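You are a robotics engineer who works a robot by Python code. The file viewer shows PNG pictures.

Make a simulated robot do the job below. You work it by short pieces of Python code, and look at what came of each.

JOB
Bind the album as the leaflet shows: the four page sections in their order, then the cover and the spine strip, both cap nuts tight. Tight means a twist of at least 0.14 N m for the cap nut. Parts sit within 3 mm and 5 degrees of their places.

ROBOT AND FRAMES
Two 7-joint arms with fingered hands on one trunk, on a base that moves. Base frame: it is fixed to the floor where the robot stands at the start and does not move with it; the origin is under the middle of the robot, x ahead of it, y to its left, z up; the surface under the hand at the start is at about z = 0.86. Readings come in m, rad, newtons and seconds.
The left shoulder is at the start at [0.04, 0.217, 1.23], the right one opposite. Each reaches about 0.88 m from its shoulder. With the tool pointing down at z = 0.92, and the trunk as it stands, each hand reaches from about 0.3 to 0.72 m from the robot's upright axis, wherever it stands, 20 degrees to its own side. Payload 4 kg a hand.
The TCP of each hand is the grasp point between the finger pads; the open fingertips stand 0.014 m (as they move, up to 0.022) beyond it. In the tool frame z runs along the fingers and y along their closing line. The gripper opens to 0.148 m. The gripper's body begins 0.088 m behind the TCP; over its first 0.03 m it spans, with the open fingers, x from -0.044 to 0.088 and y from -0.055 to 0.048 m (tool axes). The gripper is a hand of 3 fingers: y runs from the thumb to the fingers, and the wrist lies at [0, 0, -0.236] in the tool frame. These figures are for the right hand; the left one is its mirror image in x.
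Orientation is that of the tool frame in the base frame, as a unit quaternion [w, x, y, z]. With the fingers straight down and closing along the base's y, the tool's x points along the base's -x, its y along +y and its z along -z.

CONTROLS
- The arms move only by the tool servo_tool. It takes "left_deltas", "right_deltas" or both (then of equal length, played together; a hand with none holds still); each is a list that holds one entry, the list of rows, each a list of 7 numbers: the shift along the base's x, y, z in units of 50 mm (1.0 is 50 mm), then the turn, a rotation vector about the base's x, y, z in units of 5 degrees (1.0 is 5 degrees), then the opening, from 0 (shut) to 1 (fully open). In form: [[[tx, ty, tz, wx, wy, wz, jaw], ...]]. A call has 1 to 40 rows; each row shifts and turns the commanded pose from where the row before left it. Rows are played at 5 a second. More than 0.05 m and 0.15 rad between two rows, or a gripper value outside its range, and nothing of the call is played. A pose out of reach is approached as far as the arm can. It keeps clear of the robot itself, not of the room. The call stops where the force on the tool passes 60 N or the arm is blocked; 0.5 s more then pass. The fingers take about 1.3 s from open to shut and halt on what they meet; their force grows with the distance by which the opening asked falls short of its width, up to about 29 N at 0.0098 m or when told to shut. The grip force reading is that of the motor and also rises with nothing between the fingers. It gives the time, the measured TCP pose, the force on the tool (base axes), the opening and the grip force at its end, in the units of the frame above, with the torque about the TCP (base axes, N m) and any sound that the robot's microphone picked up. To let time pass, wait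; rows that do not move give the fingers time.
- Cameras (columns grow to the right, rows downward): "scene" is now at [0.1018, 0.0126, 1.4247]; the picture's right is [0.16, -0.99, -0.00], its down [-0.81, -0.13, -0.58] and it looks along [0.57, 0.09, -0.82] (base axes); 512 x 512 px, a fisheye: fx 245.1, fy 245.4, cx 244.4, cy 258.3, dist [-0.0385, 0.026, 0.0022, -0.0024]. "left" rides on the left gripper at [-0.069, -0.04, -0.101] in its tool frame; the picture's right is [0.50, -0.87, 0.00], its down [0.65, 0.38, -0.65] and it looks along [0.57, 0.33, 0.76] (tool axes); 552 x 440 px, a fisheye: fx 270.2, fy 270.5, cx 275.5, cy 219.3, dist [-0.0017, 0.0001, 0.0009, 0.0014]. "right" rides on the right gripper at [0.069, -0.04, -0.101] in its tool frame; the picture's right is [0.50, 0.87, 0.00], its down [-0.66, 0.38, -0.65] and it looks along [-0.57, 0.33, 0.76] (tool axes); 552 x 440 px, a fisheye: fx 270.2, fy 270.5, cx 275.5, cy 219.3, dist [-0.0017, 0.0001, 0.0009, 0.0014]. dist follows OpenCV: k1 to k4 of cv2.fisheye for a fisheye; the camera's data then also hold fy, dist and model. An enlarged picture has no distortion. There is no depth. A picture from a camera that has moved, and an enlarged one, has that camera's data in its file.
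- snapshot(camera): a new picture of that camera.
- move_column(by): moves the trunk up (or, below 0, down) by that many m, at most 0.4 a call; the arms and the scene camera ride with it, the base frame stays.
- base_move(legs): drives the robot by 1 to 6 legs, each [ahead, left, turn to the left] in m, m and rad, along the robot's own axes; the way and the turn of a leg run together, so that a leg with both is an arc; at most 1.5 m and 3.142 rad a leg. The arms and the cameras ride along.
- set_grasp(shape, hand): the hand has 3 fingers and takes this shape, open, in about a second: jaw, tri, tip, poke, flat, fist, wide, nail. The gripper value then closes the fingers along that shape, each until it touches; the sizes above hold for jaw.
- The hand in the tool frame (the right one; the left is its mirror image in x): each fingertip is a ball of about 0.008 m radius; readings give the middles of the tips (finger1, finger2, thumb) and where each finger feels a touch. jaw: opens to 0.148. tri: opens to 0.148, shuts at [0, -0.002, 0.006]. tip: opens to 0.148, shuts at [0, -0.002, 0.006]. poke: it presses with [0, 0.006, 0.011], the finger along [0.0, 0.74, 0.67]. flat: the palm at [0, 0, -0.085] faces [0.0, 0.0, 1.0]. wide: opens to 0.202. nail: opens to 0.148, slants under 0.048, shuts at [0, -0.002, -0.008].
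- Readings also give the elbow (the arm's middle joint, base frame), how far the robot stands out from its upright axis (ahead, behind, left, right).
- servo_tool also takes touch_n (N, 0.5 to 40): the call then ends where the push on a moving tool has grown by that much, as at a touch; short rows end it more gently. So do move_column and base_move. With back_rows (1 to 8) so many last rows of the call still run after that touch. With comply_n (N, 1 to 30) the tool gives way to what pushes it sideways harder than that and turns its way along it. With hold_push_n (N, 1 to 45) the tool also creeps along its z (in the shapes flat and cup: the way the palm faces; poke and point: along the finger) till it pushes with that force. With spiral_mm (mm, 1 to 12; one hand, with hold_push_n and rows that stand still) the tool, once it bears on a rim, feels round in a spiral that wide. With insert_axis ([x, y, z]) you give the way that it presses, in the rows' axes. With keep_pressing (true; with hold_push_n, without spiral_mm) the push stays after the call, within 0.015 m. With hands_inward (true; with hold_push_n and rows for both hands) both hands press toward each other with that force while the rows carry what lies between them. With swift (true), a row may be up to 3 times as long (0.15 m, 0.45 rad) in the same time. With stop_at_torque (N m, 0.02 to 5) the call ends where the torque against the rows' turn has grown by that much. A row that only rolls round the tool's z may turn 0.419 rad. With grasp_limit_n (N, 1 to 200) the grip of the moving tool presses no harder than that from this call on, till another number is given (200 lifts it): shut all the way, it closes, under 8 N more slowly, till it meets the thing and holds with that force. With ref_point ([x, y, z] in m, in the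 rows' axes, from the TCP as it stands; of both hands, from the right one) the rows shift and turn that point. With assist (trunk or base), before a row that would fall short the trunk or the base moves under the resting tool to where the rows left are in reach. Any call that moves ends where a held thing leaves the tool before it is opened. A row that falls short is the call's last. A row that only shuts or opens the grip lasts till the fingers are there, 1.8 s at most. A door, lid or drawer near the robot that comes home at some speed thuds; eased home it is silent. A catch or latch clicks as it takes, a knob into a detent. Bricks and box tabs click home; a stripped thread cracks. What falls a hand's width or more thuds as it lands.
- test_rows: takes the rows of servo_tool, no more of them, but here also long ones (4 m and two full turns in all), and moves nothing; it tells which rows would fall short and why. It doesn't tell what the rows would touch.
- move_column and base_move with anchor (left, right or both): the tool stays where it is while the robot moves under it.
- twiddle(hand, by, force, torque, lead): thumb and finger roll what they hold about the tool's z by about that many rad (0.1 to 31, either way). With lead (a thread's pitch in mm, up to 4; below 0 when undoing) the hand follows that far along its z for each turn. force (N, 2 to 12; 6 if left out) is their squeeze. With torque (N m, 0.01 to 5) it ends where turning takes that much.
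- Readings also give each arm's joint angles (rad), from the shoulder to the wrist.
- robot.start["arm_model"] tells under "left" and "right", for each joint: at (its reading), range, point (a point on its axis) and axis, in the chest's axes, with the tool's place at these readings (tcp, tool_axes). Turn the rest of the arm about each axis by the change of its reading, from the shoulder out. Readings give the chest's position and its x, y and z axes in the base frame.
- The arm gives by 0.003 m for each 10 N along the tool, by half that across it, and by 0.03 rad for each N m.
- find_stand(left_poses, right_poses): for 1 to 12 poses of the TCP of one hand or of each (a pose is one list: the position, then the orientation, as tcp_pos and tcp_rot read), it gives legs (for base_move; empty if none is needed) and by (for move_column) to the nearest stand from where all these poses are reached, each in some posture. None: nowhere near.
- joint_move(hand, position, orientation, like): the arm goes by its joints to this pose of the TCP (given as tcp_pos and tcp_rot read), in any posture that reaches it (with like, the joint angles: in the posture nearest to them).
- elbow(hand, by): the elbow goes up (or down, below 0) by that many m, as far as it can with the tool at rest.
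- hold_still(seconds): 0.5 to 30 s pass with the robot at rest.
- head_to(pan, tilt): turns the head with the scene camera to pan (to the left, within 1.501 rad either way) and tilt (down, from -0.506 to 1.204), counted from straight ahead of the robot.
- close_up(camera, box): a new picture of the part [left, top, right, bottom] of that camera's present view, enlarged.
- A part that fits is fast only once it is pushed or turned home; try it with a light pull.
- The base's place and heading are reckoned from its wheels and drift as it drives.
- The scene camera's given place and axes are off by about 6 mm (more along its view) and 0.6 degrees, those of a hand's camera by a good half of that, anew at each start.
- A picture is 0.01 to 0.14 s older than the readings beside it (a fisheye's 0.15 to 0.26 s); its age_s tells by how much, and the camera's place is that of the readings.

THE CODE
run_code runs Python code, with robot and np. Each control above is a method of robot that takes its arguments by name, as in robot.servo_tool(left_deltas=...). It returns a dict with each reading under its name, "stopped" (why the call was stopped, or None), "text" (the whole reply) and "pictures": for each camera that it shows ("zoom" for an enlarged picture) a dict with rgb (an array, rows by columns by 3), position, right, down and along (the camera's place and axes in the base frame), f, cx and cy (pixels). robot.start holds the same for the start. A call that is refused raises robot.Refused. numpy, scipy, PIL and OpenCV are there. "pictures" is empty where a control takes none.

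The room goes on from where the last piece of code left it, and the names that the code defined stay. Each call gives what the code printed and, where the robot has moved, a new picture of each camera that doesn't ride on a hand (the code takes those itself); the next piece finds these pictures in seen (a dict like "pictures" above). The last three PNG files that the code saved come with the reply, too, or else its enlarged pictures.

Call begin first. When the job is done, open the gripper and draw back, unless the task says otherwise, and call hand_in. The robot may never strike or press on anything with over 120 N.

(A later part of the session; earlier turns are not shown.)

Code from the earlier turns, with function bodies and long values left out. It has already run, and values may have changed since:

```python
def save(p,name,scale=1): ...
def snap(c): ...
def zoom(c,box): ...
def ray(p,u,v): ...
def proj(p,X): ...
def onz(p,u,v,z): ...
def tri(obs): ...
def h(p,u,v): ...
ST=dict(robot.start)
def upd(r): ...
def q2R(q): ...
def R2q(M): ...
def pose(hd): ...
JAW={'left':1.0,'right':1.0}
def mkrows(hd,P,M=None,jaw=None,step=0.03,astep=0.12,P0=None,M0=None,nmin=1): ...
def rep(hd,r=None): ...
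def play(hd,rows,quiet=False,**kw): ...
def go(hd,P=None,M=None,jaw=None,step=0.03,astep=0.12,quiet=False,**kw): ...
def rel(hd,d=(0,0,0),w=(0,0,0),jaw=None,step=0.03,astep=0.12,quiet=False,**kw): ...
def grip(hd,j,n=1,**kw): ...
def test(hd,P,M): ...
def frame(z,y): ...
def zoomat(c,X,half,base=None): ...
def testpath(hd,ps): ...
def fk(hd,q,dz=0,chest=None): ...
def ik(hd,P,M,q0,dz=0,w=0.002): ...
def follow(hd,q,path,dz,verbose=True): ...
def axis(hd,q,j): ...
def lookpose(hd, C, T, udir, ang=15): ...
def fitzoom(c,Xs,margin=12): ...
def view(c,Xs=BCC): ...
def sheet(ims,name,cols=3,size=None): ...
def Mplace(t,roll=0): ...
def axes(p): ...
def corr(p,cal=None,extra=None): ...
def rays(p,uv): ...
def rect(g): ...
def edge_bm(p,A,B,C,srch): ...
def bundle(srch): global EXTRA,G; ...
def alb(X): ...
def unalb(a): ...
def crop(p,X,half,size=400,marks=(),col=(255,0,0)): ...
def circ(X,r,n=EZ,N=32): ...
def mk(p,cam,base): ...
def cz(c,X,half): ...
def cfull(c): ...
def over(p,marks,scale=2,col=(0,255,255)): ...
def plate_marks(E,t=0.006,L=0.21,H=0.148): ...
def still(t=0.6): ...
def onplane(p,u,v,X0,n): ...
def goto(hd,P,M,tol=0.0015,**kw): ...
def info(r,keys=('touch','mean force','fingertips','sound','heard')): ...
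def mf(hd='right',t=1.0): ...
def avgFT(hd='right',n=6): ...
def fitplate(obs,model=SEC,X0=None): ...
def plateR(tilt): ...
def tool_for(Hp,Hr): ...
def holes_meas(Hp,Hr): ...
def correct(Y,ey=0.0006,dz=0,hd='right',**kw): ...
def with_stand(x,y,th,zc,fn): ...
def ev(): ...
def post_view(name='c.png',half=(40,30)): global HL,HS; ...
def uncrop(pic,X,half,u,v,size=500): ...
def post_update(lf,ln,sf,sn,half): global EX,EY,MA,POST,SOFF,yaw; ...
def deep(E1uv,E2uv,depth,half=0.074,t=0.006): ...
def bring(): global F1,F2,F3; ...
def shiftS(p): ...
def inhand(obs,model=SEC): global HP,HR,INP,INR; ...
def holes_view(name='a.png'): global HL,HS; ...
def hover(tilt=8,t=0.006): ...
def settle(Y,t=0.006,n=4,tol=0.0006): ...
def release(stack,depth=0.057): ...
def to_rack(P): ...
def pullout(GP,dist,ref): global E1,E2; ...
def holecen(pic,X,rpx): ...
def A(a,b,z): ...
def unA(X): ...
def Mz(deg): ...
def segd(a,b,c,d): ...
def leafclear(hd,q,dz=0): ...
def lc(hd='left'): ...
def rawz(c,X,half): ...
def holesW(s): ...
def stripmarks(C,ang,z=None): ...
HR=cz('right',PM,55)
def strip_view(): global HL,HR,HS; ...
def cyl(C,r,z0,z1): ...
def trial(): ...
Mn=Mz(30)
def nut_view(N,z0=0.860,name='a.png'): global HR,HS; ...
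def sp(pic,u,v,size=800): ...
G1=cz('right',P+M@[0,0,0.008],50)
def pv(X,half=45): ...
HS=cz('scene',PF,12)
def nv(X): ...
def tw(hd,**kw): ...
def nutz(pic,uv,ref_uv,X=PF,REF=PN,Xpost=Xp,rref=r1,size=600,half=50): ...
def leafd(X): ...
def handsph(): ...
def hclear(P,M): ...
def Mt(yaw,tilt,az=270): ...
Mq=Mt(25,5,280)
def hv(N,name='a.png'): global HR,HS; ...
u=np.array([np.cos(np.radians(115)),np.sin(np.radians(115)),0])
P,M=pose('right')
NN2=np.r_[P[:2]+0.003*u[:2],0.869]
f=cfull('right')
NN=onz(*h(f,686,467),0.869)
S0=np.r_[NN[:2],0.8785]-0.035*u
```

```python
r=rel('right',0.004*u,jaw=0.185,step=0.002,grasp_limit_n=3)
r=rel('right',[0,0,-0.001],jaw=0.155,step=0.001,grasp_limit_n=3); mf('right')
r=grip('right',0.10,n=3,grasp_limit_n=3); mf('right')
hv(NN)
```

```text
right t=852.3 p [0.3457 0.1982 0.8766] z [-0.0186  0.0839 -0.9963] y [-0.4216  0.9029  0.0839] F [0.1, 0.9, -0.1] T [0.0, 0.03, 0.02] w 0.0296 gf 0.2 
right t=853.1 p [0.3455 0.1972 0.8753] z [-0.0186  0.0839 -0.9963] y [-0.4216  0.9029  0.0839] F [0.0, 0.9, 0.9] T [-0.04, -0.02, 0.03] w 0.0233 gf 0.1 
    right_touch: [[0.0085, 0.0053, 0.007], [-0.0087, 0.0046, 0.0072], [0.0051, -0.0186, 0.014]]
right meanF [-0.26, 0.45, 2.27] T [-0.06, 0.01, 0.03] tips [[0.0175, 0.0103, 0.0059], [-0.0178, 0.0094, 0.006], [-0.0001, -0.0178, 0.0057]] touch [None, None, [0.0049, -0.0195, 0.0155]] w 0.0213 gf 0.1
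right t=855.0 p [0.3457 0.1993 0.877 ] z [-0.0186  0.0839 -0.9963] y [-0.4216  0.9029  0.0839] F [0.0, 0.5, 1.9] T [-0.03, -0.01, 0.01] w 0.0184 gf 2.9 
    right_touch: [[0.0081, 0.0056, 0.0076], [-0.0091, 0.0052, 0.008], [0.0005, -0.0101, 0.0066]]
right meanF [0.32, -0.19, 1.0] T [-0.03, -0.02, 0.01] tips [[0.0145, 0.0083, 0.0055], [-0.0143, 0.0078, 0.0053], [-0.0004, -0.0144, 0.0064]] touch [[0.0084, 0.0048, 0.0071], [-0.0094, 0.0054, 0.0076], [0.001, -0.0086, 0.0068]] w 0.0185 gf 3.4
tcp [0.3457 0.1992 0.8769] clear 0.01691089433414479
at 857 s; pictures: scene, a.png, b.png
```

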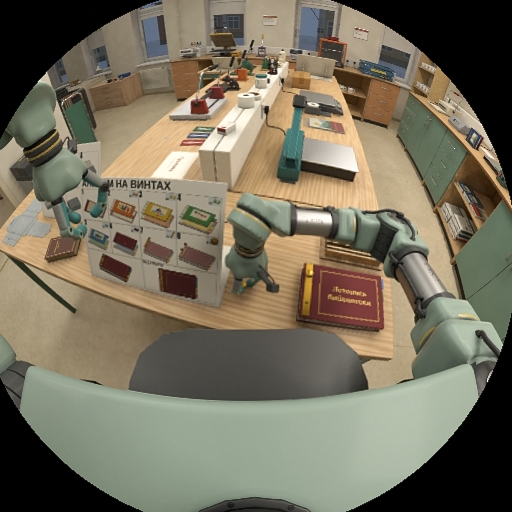

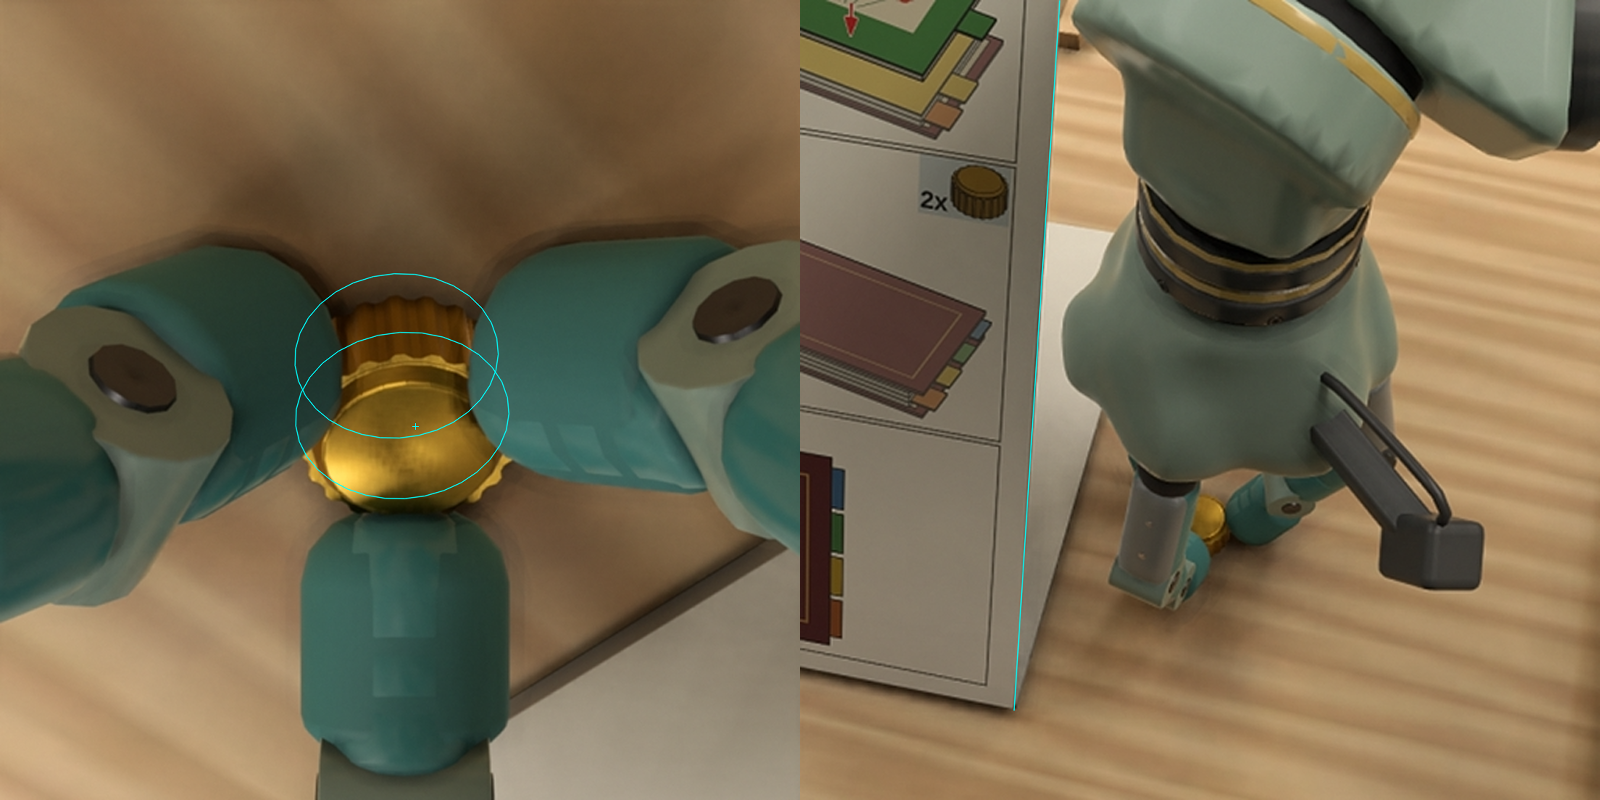

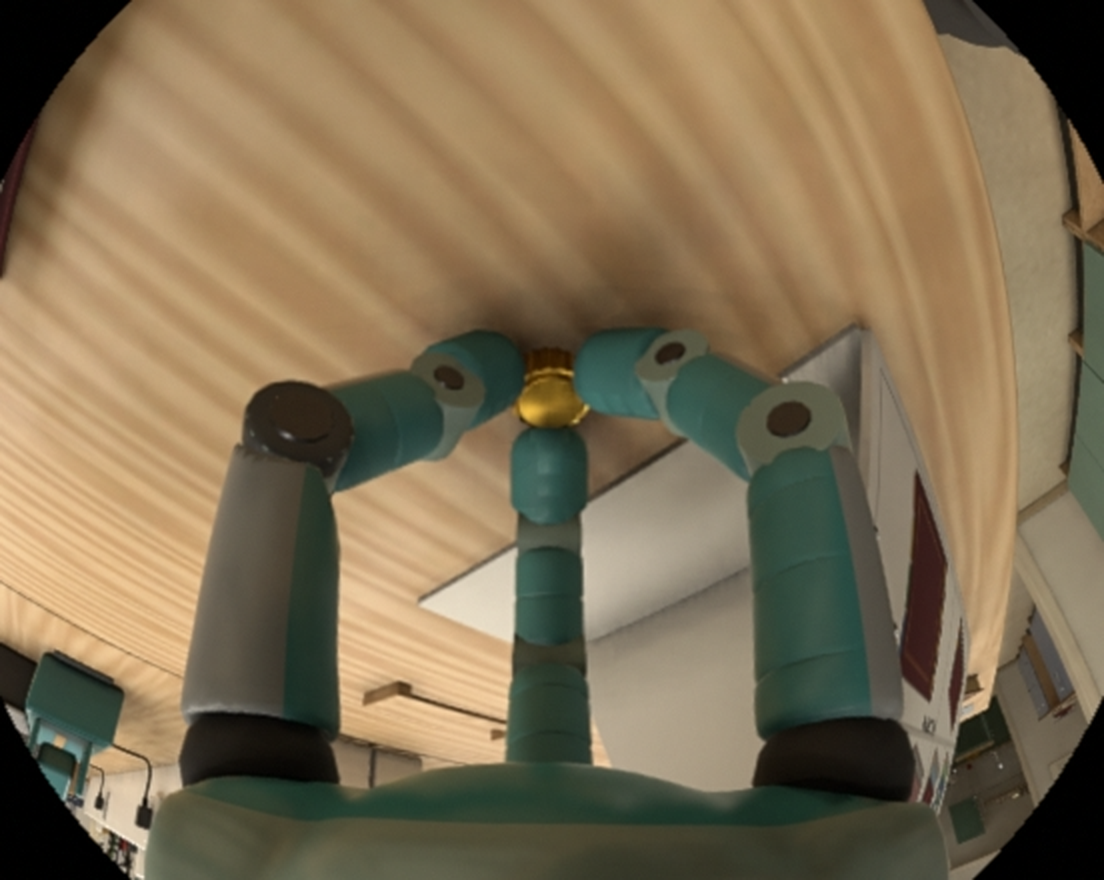

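```python
r=rel('right',-0.045*u+[0,0,0.0003],step=0.003); mf('right')
P,M=pose('right'); NN2=np.r_[P[:2],0.869]
r=grip('right',0.2,n=2)
r=go('right',np.r_[NN2[:2],0.880],Mn,jaw=0.22,step=0.002,astep=0.03); 
hv(NN2)
```

```text
right t=860.2 p [0.3646 0.1598 0.8757] z [-0.0177  0.0882 -0.9959] y [-0.4251  0.9009  0.0873] F [0.1, 0.2, 2.9] T [0.05, -0.03, 0.02] w 0.0169 gf 3.3 
    right_touch: [[0.0087, 0.0053, 0.008], [-0.0087, 0.0056, 0.0079], [0.0012, -0.0093, 0.0073]]
right meanF [-0.51, 0.92, 3.0] T [0.03, 0.02, -0.01] tips [[0.0126, 0.0079, 0.0055], [-0.0129, 0.008, 0.0047], [0.0002, -0.0147, 0.0058]] touch [[0.0078, 0.0045, 0.0085], [-0.0083, 0.0051, 0.0082], [0.0012, -0.011, 0.0096]] w 0.0174 gf 3.1
right t=862.6 p [0.3645 0.1601 0.8758] z [-0.0167  0.0843 -0.9963] y [-0.4234  0.9021  0.0835] F [-1.2, 0.6, 2.9] T [-0.08, 0.0, -0.01] w 0.0309 gf 0.1 
    right_touch: [-, -, [0.0051, -0.0246, 0.0147]]
right t=864.1 p [0.3657 0.1575 0.8803] z [ 0.0033  0.003  -1.    ] y [-0.4986  0.8668  0.0009] F [-0.3, -0.7, 0.3] T [-0.02, -0.03, 0.0] w 0.0333 gf 0.0 
tcp [0.3658 0.1572 0.8798] clear 0.04841213335897223
at 865 s; pictures: scene, a.png, b.png
```

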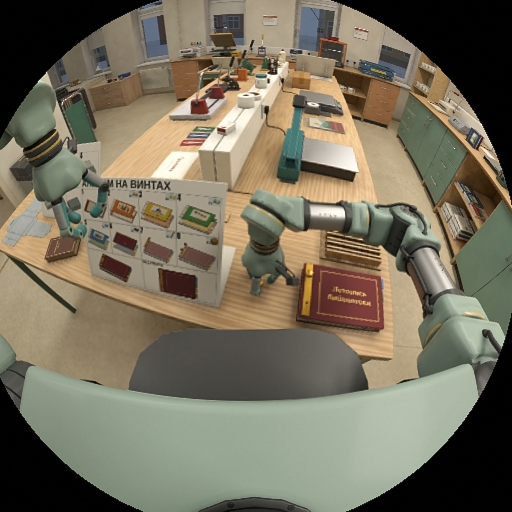

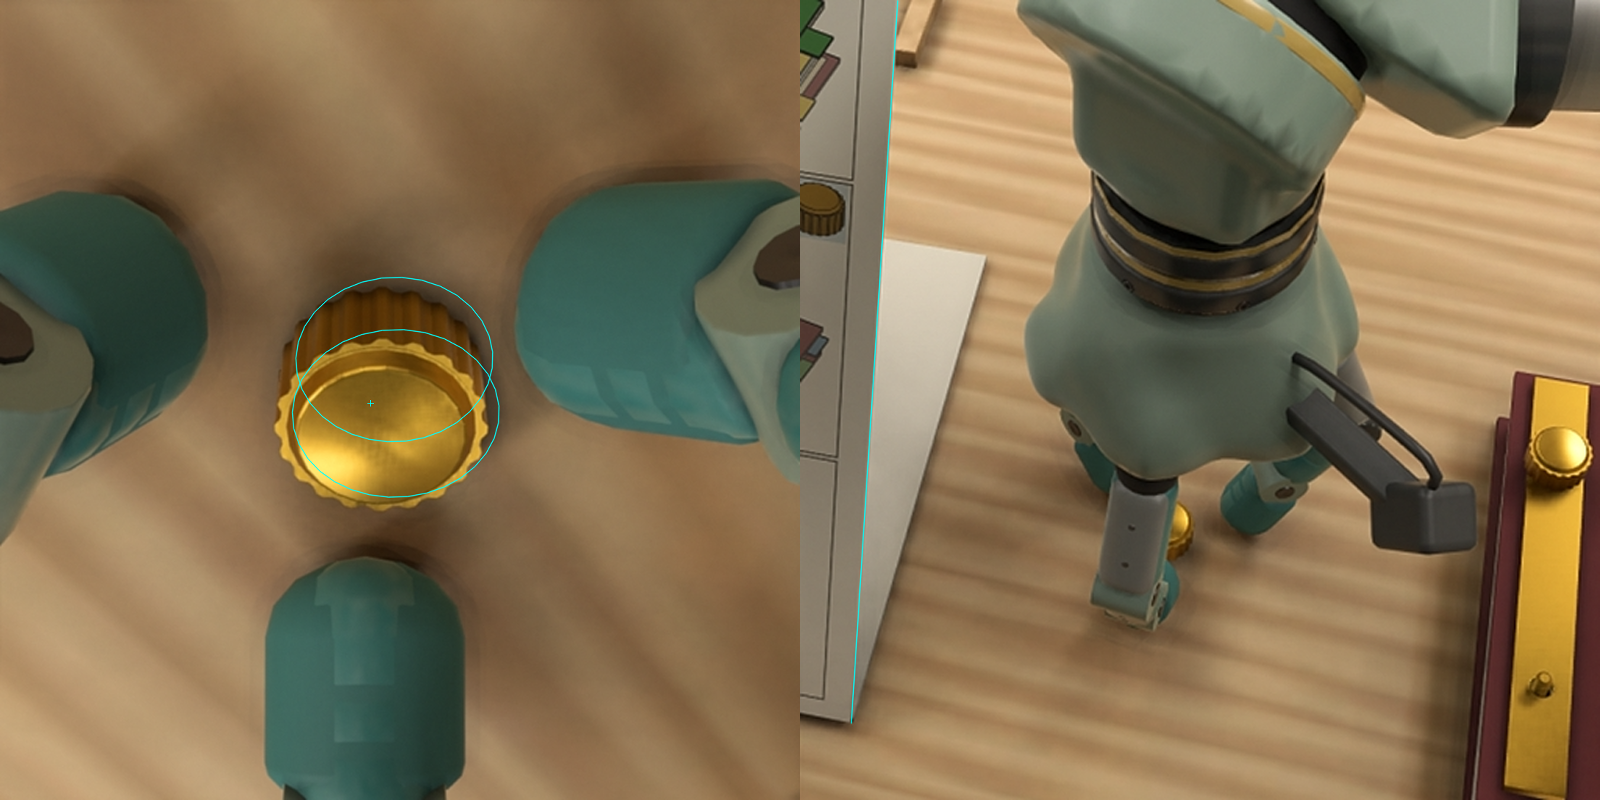

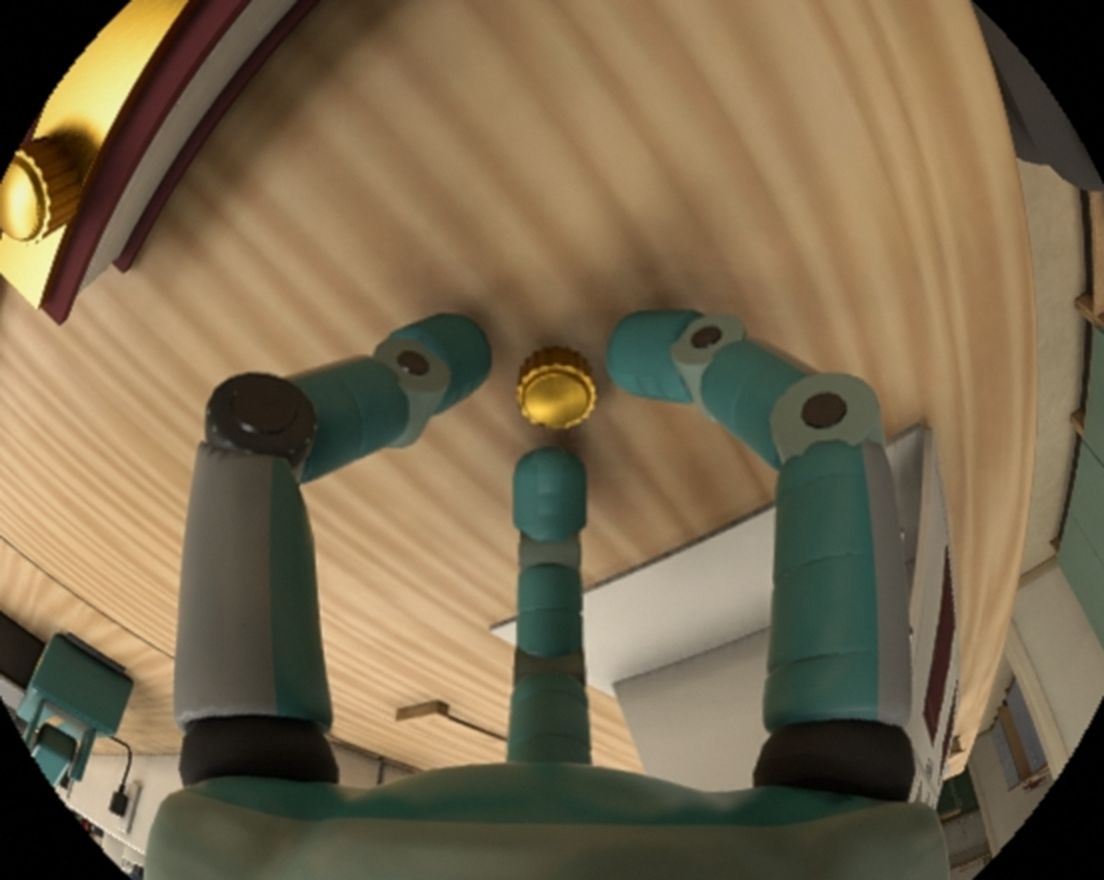

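```python
NN2=onz(*sp(HR,382,424),0.869); P,M=pose('right'); print((NN2-P)*1e3)
d=NN2-P; d[2]=0; d*=0.8
r=rel('right',d,step=0.002)
r=rel('right',(0,0,-0.007),step=0.001,touch_n=1.5); mf('right')
r=grip('right',0.16,n=2,grasp_limit_n=5); r=grip('right',0.10,n=3,grasp_limit_n=5); mf('right')
P0,M0=pose('right'); G2=cz('right',P0+M0@[0,0,0.008],50)
r=rel('right',(0,0,0.015),step=0.003); mf('right',1.0)
P,M=pose('right'); G3=cz('right',P+M@[0,0,0.008],50)
sheet([G1,G2,G3],'a.png',3,600)
```

```text
[  0.2842   2.6881 -10.8   ]
right t=865.6 p [0.3663 0.1609 0.88  ] z [ 0.0033  0.003  -1.    ] y [-0.4986  0.8668  0.0009] F [0.6, 0.1, -0.1] T [-0.01, -0.02, 0.03] w 0.0335 gf 0.1 
right t=867.6 p [0.3661 0.1607 0.8753] z [ 0.0033  0.003  -1.    ] y [-0.4986  0.8668  0.0009] F [-0.9, 0.4, 1.4] T [0.0, -0.01, 0.0] w 0.0336 gf 0.1 STOP:stopped in row 7 (right hand): the force on the tool changed by as much as was asked; the commanded pose now lies on the row's line, as far along as the tool got
    right_touch: [-, [-0.0199, 0.0123, 0.0154], -]
right meanF [0.1, 0.3, 0.72] T [0.03, -0.03, 0.02] tips [[0.0208, 0.0122, 0.0062], [-0.021, 0.0117, 0.0058], [0.0003, -0.0243, 0.006]] touch [None, [-0.0191, 0.0117, 0.0149], None] w 0.0336 gf 0.0
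right t=869.8 p [0.3661 0.1607 0.8751] z [ 0.0014  0.0024 -1.    ] y [-0.4986  0.8668  0.0014] F [0.7, -0.3, 1.0] T [0.0, 0.03, 0.01] w 0.0233 gf 4.9 STOP:stopped in row 2 (right hand): the held thing left the tool; the commanded pose is now the measured one
    right_touch: [[0.0072, 0.0033, 0.0054], [-0.0084, 0.0041, 0.0056], [0.0001, -0.0098, 0.0052]]
right t=870.8 p [0.3662 0.1606 0.8757] z [ 0.0014  0.0024 -1.    ] y [-0.4986  0.8668  0.0014] F [0.4, 0.7, 1.3] T [-0.03, 0.01, 0.02] w 0.0202 gf 5.1 
    right_touch: [[0.0088, 0.0051, 0.0062], [-0.0077, 0.0052, 0.0066], [0.0001, -0.0101, 0.0059]]
right meanF [0.14, -0.75, 1.88] T [0.0, 0.02, 0.01] tips [[0.0141, 0.0085, 0.0035], [-0.0125, 0.0069, 0.0042], [-0.0003, -0.0165, 0.0041]] touch [[0.008, 0.0051, 0.0057], [-0.008, 0.0049, 0.0057], [0.0001, -0.0101, 0.0052]] w 0.0205 gf 4.8
right t=873.1 p [0.3653 0.1602 0.8844] z [ 0.0009  0.0044 -1.    ] y [-0.4986  0.8668  0.0033] F [0.2, 0.4, -0.3] T [0.0, -0.02, -0.01] w 0.0165 gf 4.4 STOP:stopped in row 5 (right hand): the held thing left the tool; the commanded pose is now the measured one
right meanF [-0.04, 0.04, 0.16] T [0.01, -0.01, 0.03] tips [[0.0131, 0.0077, 0.0052], [-0.0129, 0.0081, 0.0062], [0.0, -0.0149, 0.0064]] touch None w 0.0151 gf 0.1
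at 874 s; pictures: scene, a.png
```

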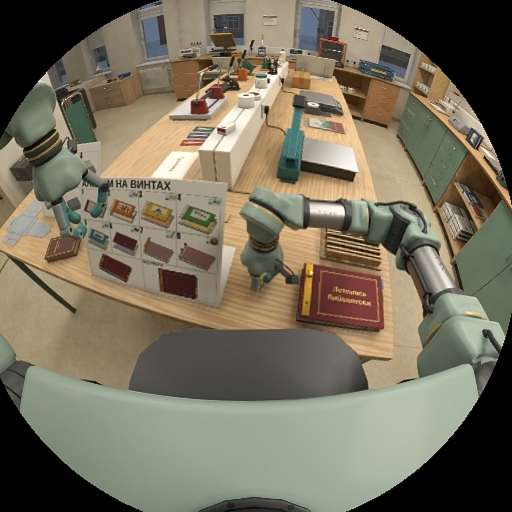

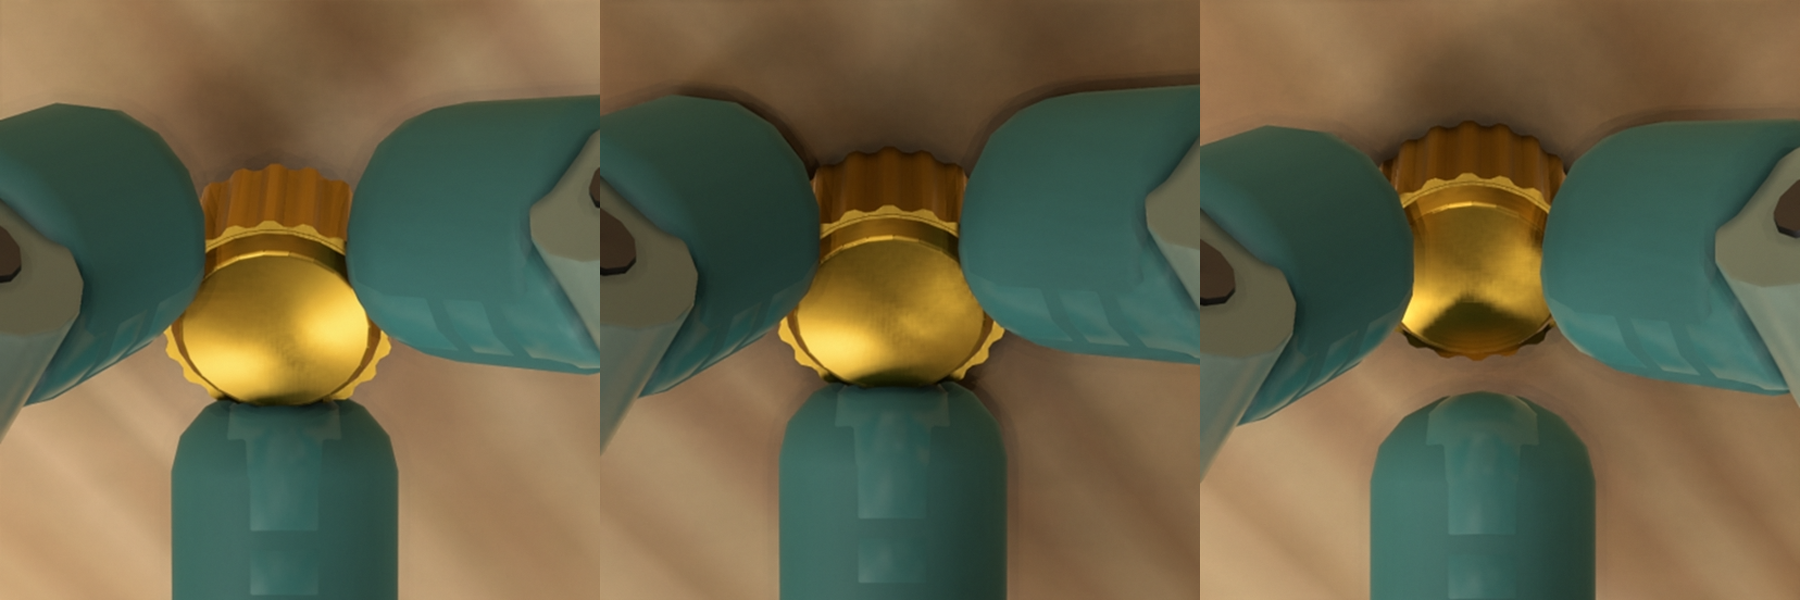

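```python
r=rel('right',(0,0,0.02),step=0.01); r=go('right',(0.385,0.11,0.97),Mn,step=0.02)
r=upd(robot.set_grasp(shape='nail',hand='right')); JAW['right']=1.0
r=grip('right',0.21,n=2)
r=go('right',(0.366,0.160,0.92),Mn,step=0.02); r=go('right',(0.366,0.160,0.885),Mn,step=0.01,touch_n=3); mf('right')
hv(NN2)
```

```text
right t=875.0 p [0.3657 0.1613 0.9053] z [ 0.0033  0.003  -1.    ] y [-0.4986  0.8668  0.0009] F [-0.6, -0.1, 0.9] T [-0.01, 0.0, -0.02] w 0.0151 gf 0.0 
right t=876.6 p [0.3848 0.1079 0.97  ] z [ 0.0028  0.0049 -1.    ] y [-0.4986  0.8668  0.0028] F [-0.3, -0.7, -0.4] T [0.0, 0.0, -0.01] w 0.0151 gf 0.0 
right t=880.1 p [0.3848 0.1081 0.9697] z [ 0.0053  0.0035 -1.    ] y [-0.4986  0.8668  0.0004] F [0.6, -0.4, -0.3] T [-0.01, 0.0, 0.01] w 0.0315 gf 0.1 
right t=881.5 p [0.3667 0.161  0.9194] z [-0.0077 -0.0021 -1.    ] y [-0.4986  0.8668  0.0021] F [-0.5, 0.2, 0.9] T [-0.01, 0.02, 0.02] w 0.0316 gf 0.2 
right t=883.3 p [0.3646 0.159  0.8849] z [-0.0005  0.0019 -1.    ] y [-0.4986  0.8668  0.0019] F [-0.9, 0.0, 0.2] T [0.0, 0.01, 0.0] w 0.0316 gf 0.1 
right meanF [-0.04, -0.21, 0.35] T [-0.03, -0.01, 0.02] tips [[0.0195, 0.0117, -0.0086], [-0.0213, 0.0119, -0.0087], [-0.0002, -0.0235, -0.0076]] touch None w 0.0316 gf 0.1
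tcp [0.3647 0.1589 0.8849] clear 0.04794396993490132
at 885 s; pictures: scene, a.png, b.png
```

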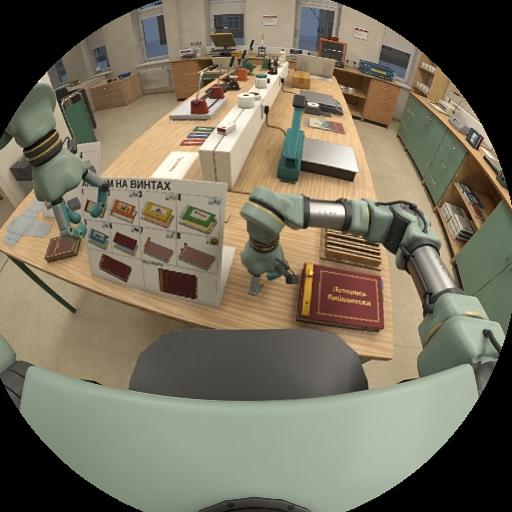

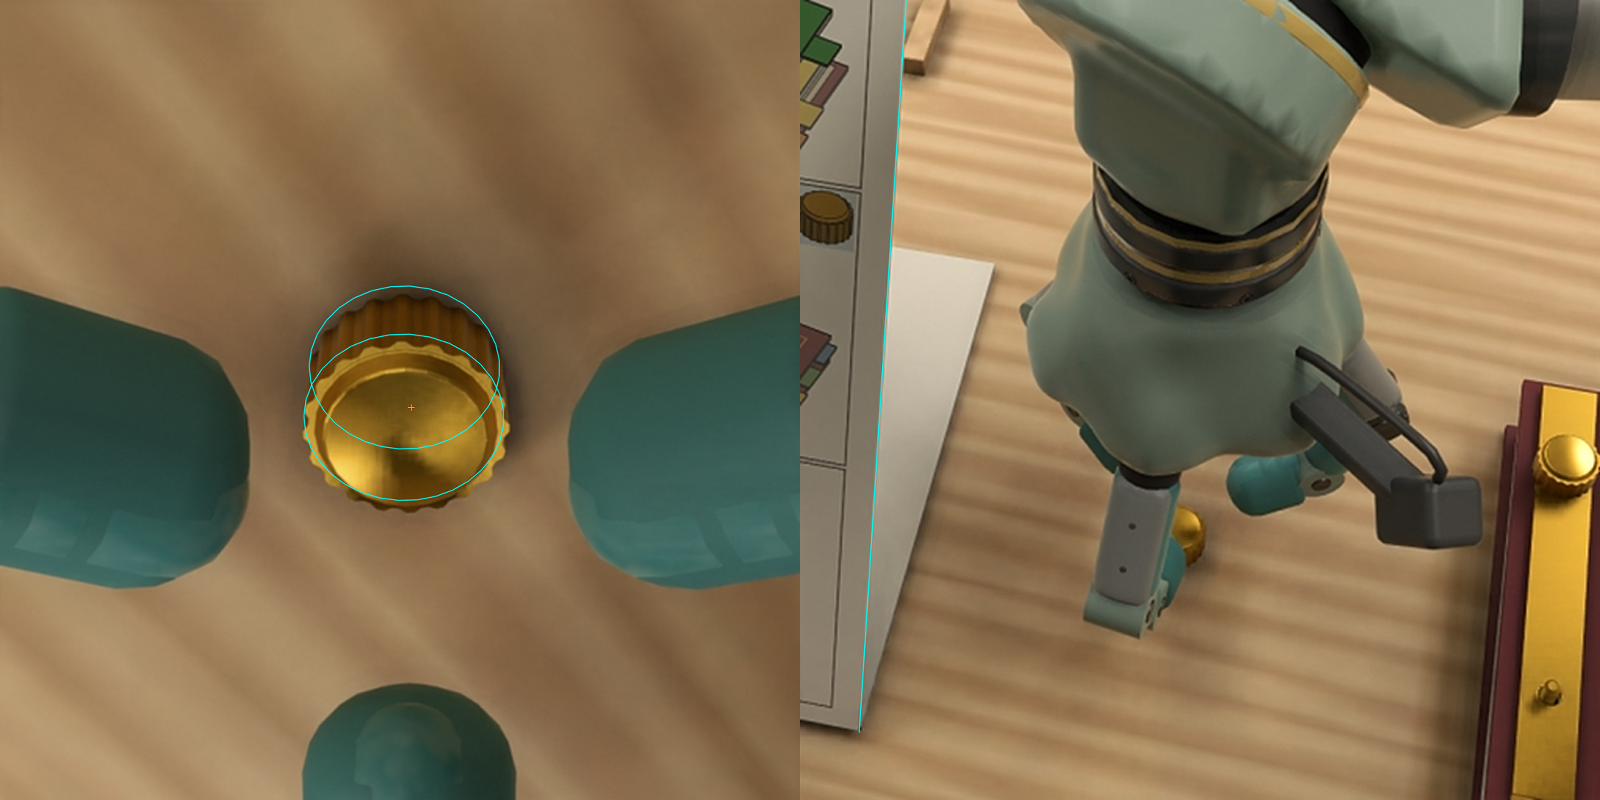

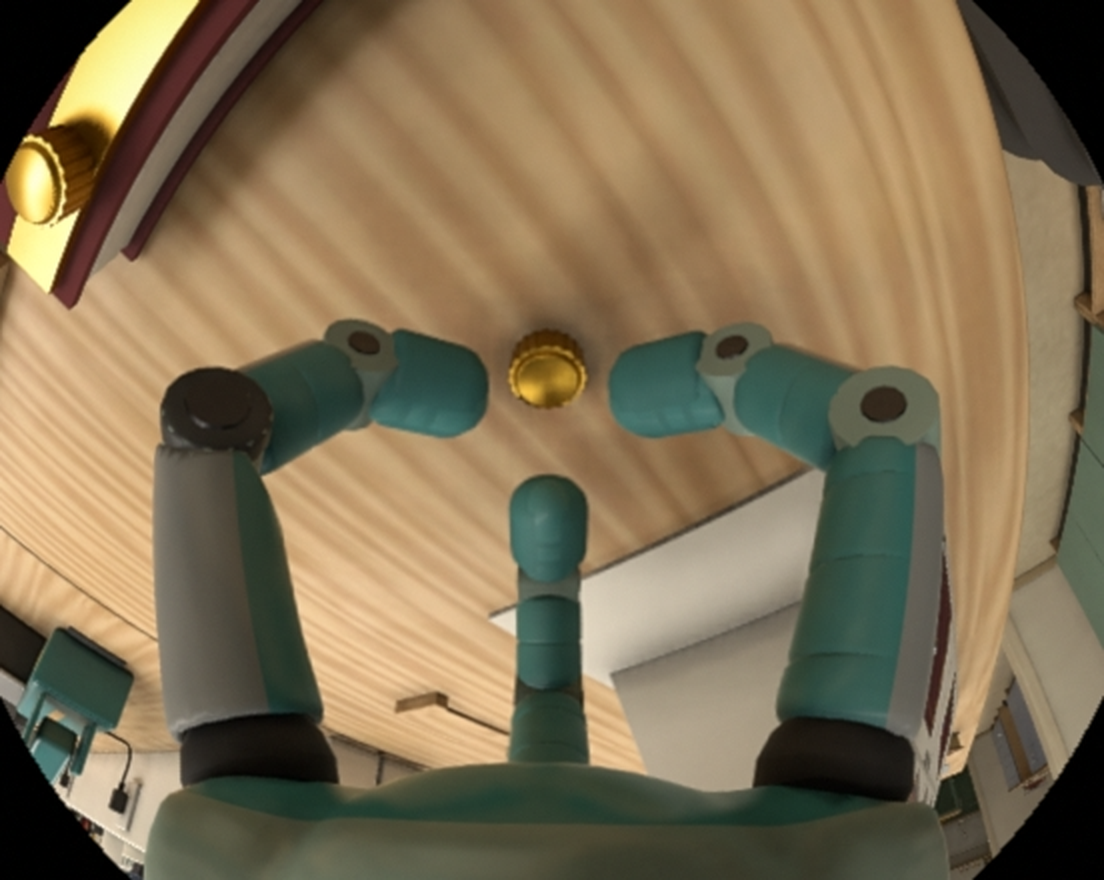

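```python
NN2=onz(*sp(HR,406,427),0.869); P,M=pose('right'); print((NN2-P)*1e3)
d=NN2-P; d[2]=-0.015
r=rel('right',d,step=0.003,touch_n=2)
r=rel('right',(0,0,-0.011),step=0.001,touch_n=2); mf('right')
hv(NN2)
```

```text
[  1.5467   1.7617 -15.9   ]
right t=886.5 p [0.3652 0.1603 0.8703] z [-0.0005  0.0019 -1.    ] y [-0.4986  0.8668  0.0019] F [-0.6, 0.0, -0.3] T [-0.01, -0.01, 0.0] w 0.0316 gf 0.2 
right t=889.0 p [0.3677 0.1615 0.859 ] z [ 0.0009  0.0044 -1.    ] y [-0.4986  0.8668  0.0033] F [0.6, -1.0, 0.5] T [0.0, 0.02, 0.0] w 0.0319 gf 0.1 
    right_touch: [[0.0175, 0.009, 0.0], [-0.0162, 0.01, -0.001], -]
right meanF [0.36, -0.55, 1.87] T [-0.01, -0.03, -0.04] tips [[0.0195, 0.0117, -0.0086], [-0.0196, 0.0128, -0.0077], [-0.0002, -0.0235, -0.0076]] touch [[0.0173, 0.0087, 0.0005], [-0.0155, 0.0099, 0.0], None] w 0.0319 gf 0.2
tcp [0.3677 0.1618 0.859 ] clear 0.03922007916545427
at 891 s; pictures: scene, a.png, b.png
```

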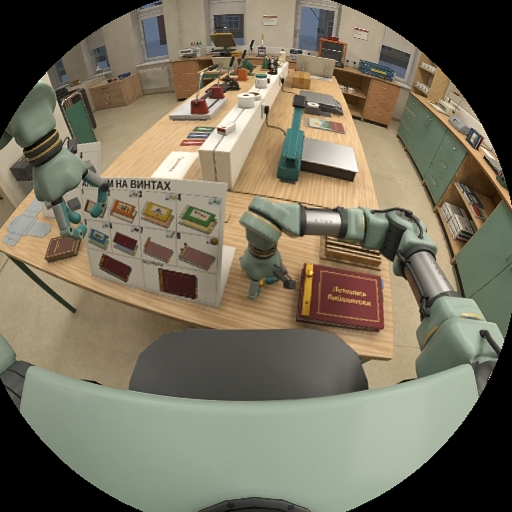

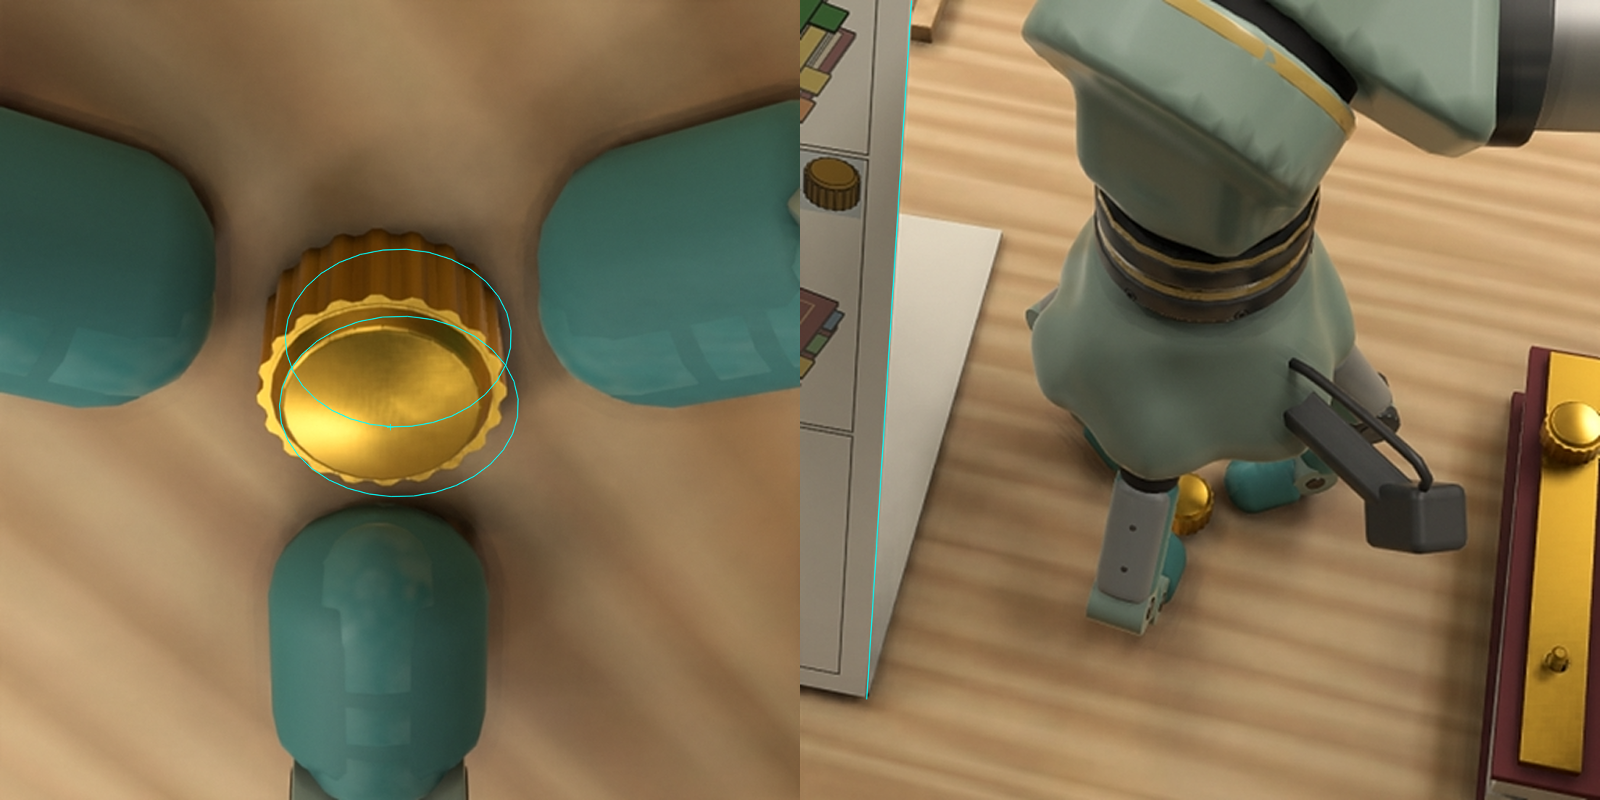

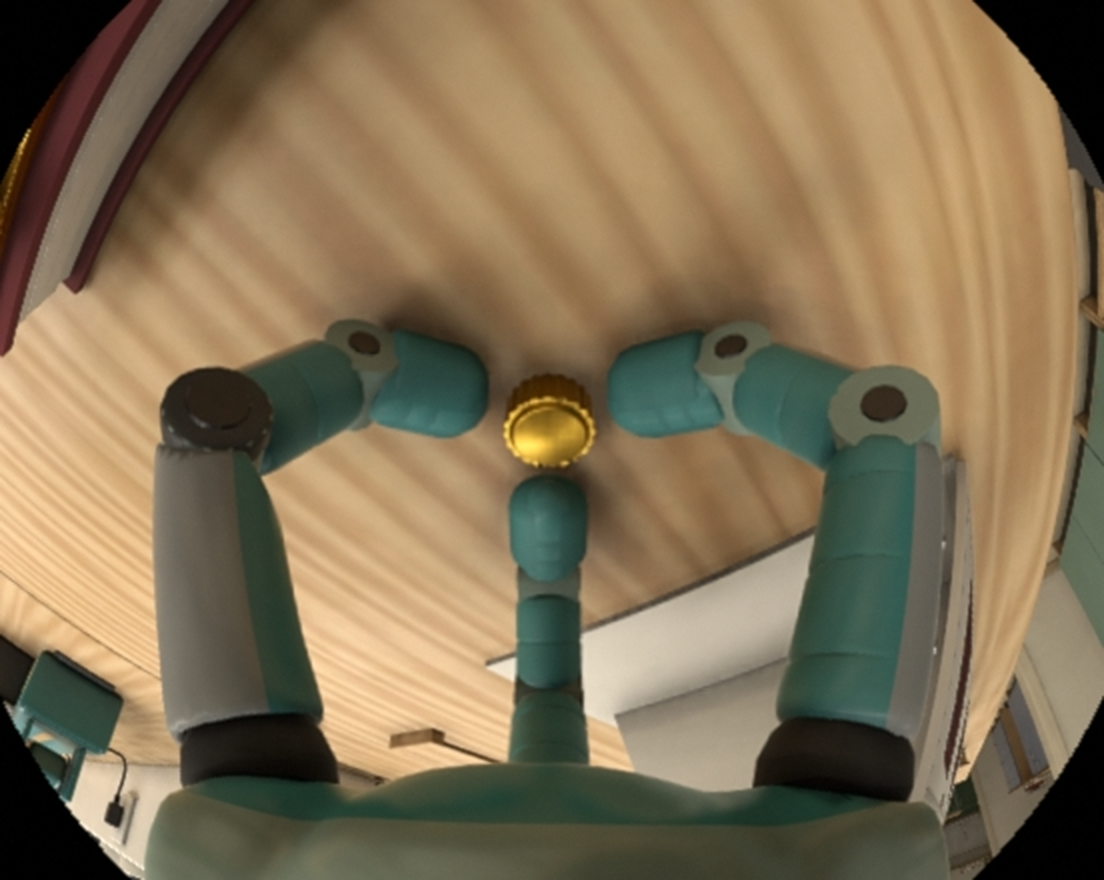

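```python
r=grip('right',0.08,n=4,grasp_limit_n=5,hold_push_n=3); mf('right'); print(pose('right')[0])
P0,M0=pose('right'); G2=cz('right',P0+M0@[0,0,-0.006],55)
sheet([G2,cz('scene',P0,10)],'a.png',2,800)
```

```text
right t=892.2 p [0.3657 0.1621 0.8588] z [ 0.0009  0.0044 -1.    ] y [-0.4986  0.8668  0.0033] F [-0.1, 0.0, 2.7] T [-0.02, 0.01, -0.02] w 0.0179 gf 5.1 
    right_touch: [[0.01, 0.0047, -0.0069], [-0.0091, 0.0052, -0.0084], [-0.0001, -0.0107, -0.006]]
right meanF [0.12, -0.34, 2.94] T [0.02, -0.01, 0.03] tips [[0.0138, 0.0078, -0.0086], [-0.0145, 0.0088, -0.0083], [0.0002, -0.015, -0.0089]] touch [[0.0094, 0.0058, -0.0077], [-0.0103, 0.0047, -0.0066], [0.0, -0.0115, -0.0062]] w 0.0179 gf 5.5
[0.3657 0.162  0.8587]
at 893 s; pictures: scene, a.png
```

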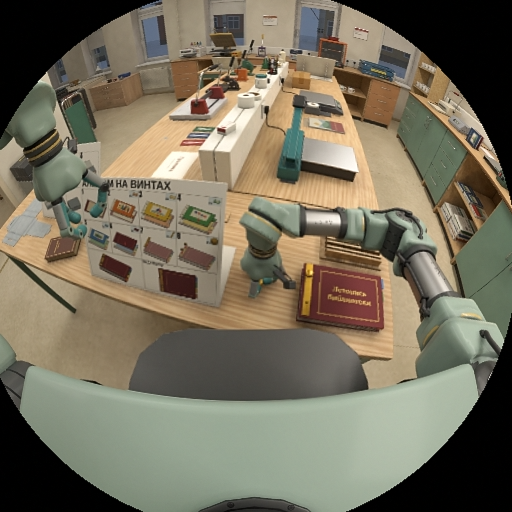

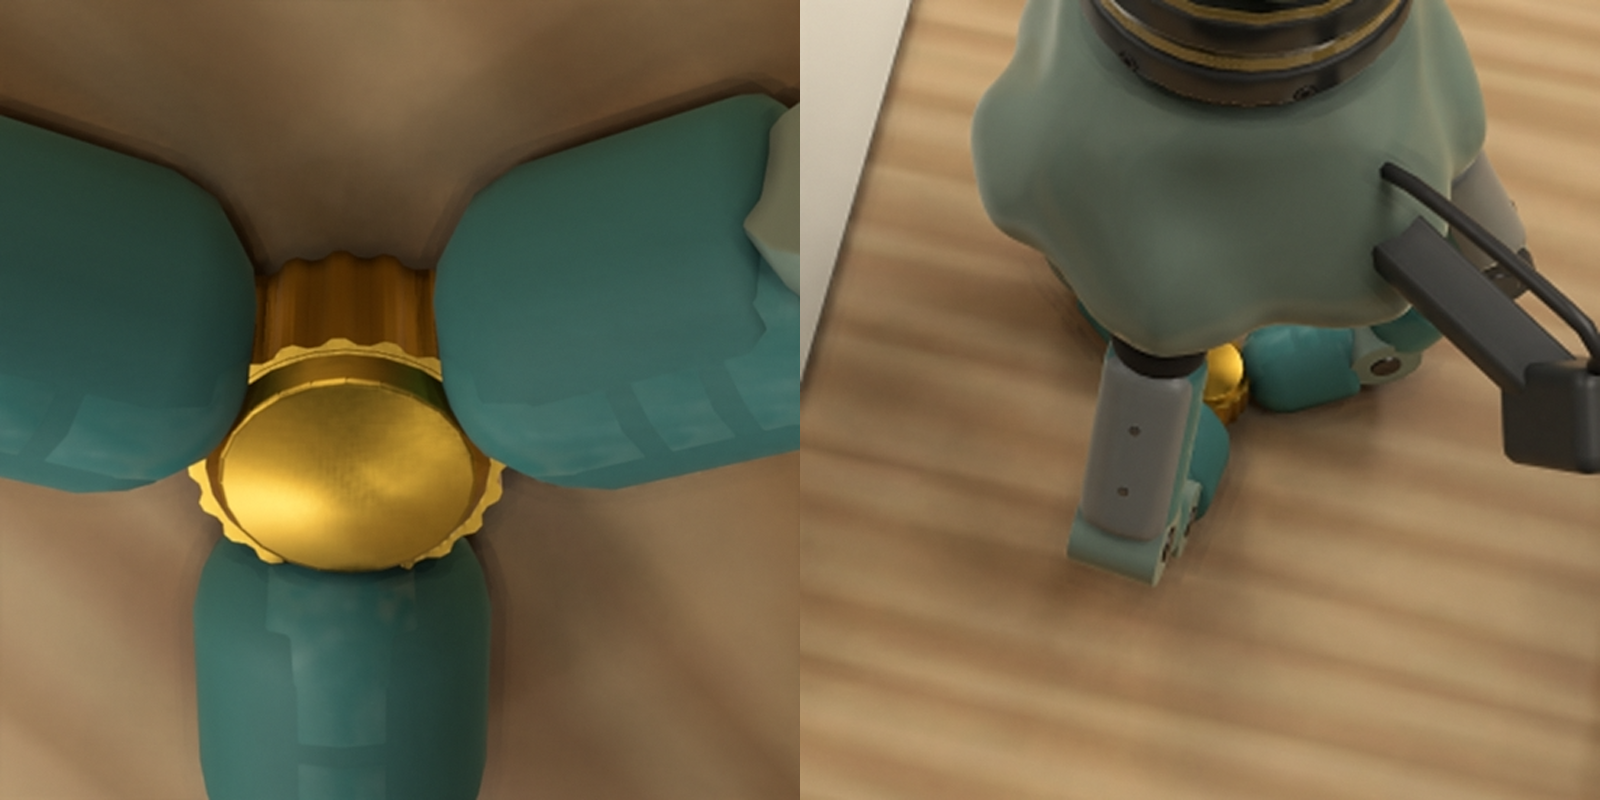

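```python
r=rel('right',(0,0,0.016),step=0.004); mf('right',2.0)
P,M=pose('right'); G3=cz('right',P+M@[0,0,-0.006],55)
sheet([G2,G3],'a.png',2,800)
```

```text
right t=894.5 p [0.3669 0.1619 0.8735] z [-0.0024  0.0014 -1.    ] y [-0.4986  0.8668  0.0024] F [-0.5, -0.7, -0.5] T [0.03, 0.03, -0.01] w 0.0178 gf 5.4 
    right_touch: [[0.008, 0.0048, -0.0092], [-0.0083, 0.0054, -0.0094], [0.0005, -0.0079, -0.0089]]
right meanF [0.11, -0.01, -0.21] T [0.0, 0.03, 0.0] tips [[0.0138, 0.0078, -0.0086], [-0.0145, 0.0088, -0.0083], [0.0002, -0.015, -0.0089]] touch [[0.0076, 0.0051, -0.0088], [-0.008, 0.0052, -0.0089], [-0.0007, -0.0092, -0.0081]] w 0.0178 gf 4.7
at 896 s; pictures: scene, a.png
```

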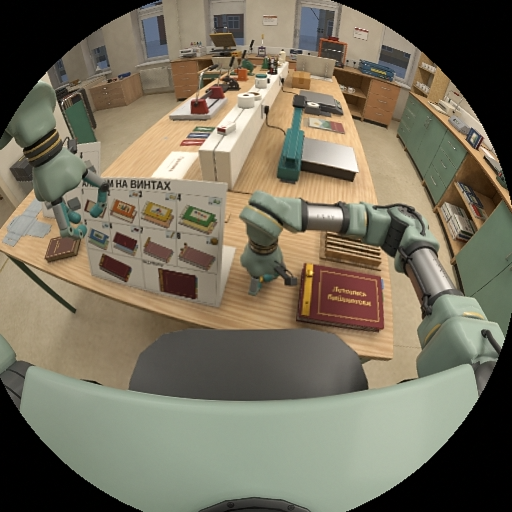

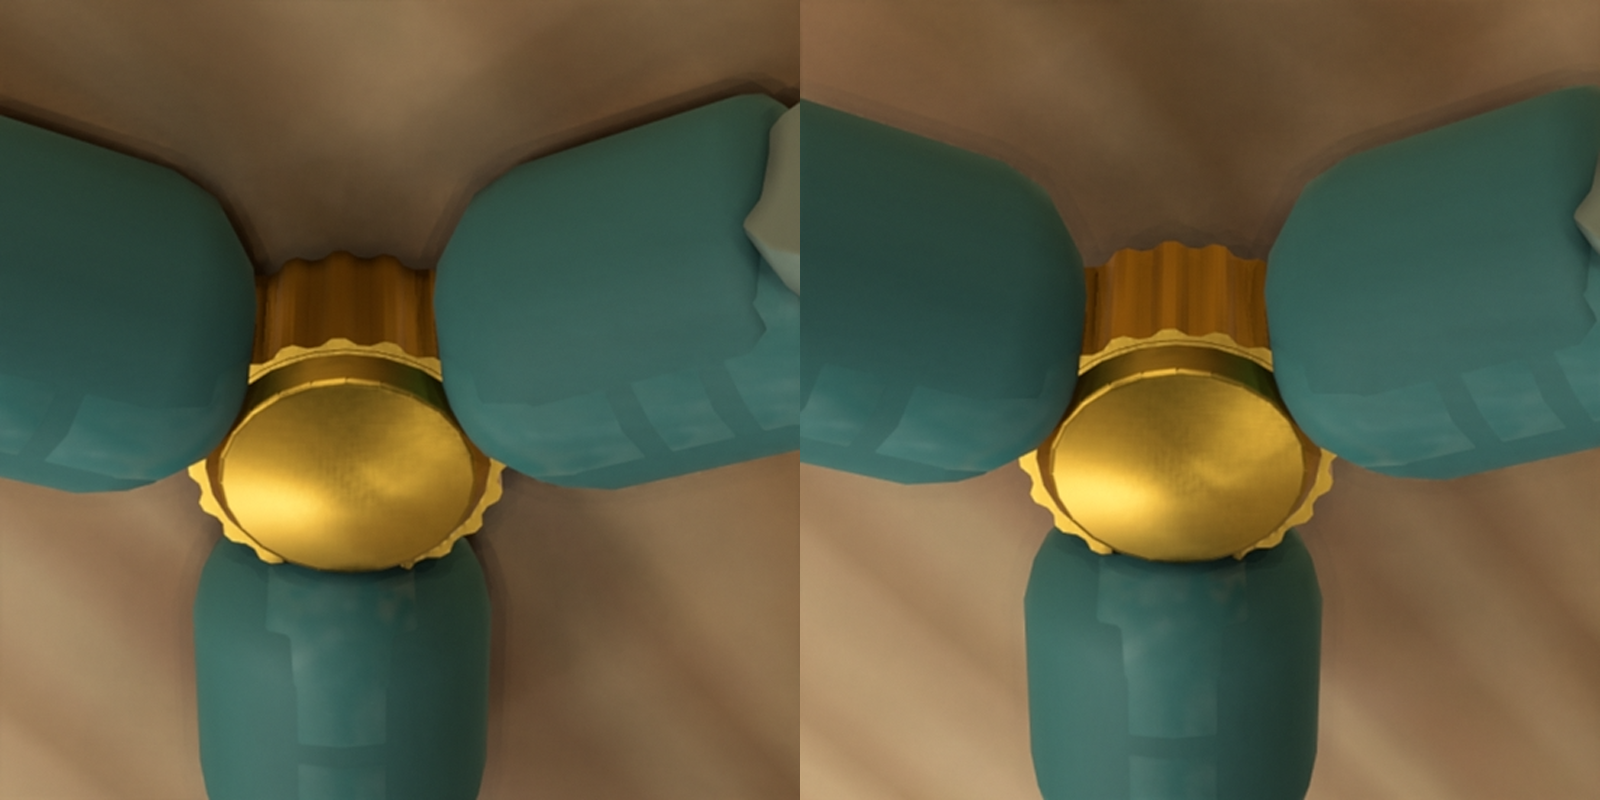

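```python
r=go('right',(0.366,0.14,0.93),Mn,step=0.01); still()
HA=cz('scene',(0.35,0.03,0.9),22); save(HA,'a.png',2); print(ST['right_width'],ST['right_finger_force'])
```

```text
right t=898.4 p [0.3662 0.1408 0.9314] z [ 0.  0. -1.] y [-0.5003  0.8659  0.    ] F [0.2, -0.2, -0.7] T [-0.01, -0.01, 0.02] w 0.0178 gf 5.9 
    right_touch: [[0.0084, 0.0049, -0.0088], [-0.0081, 0.0058, -0.0081], [0.0002, -0.009, -0.0094]]
0.0176 5.3
at 899 s; pictures: scene, a.png
```

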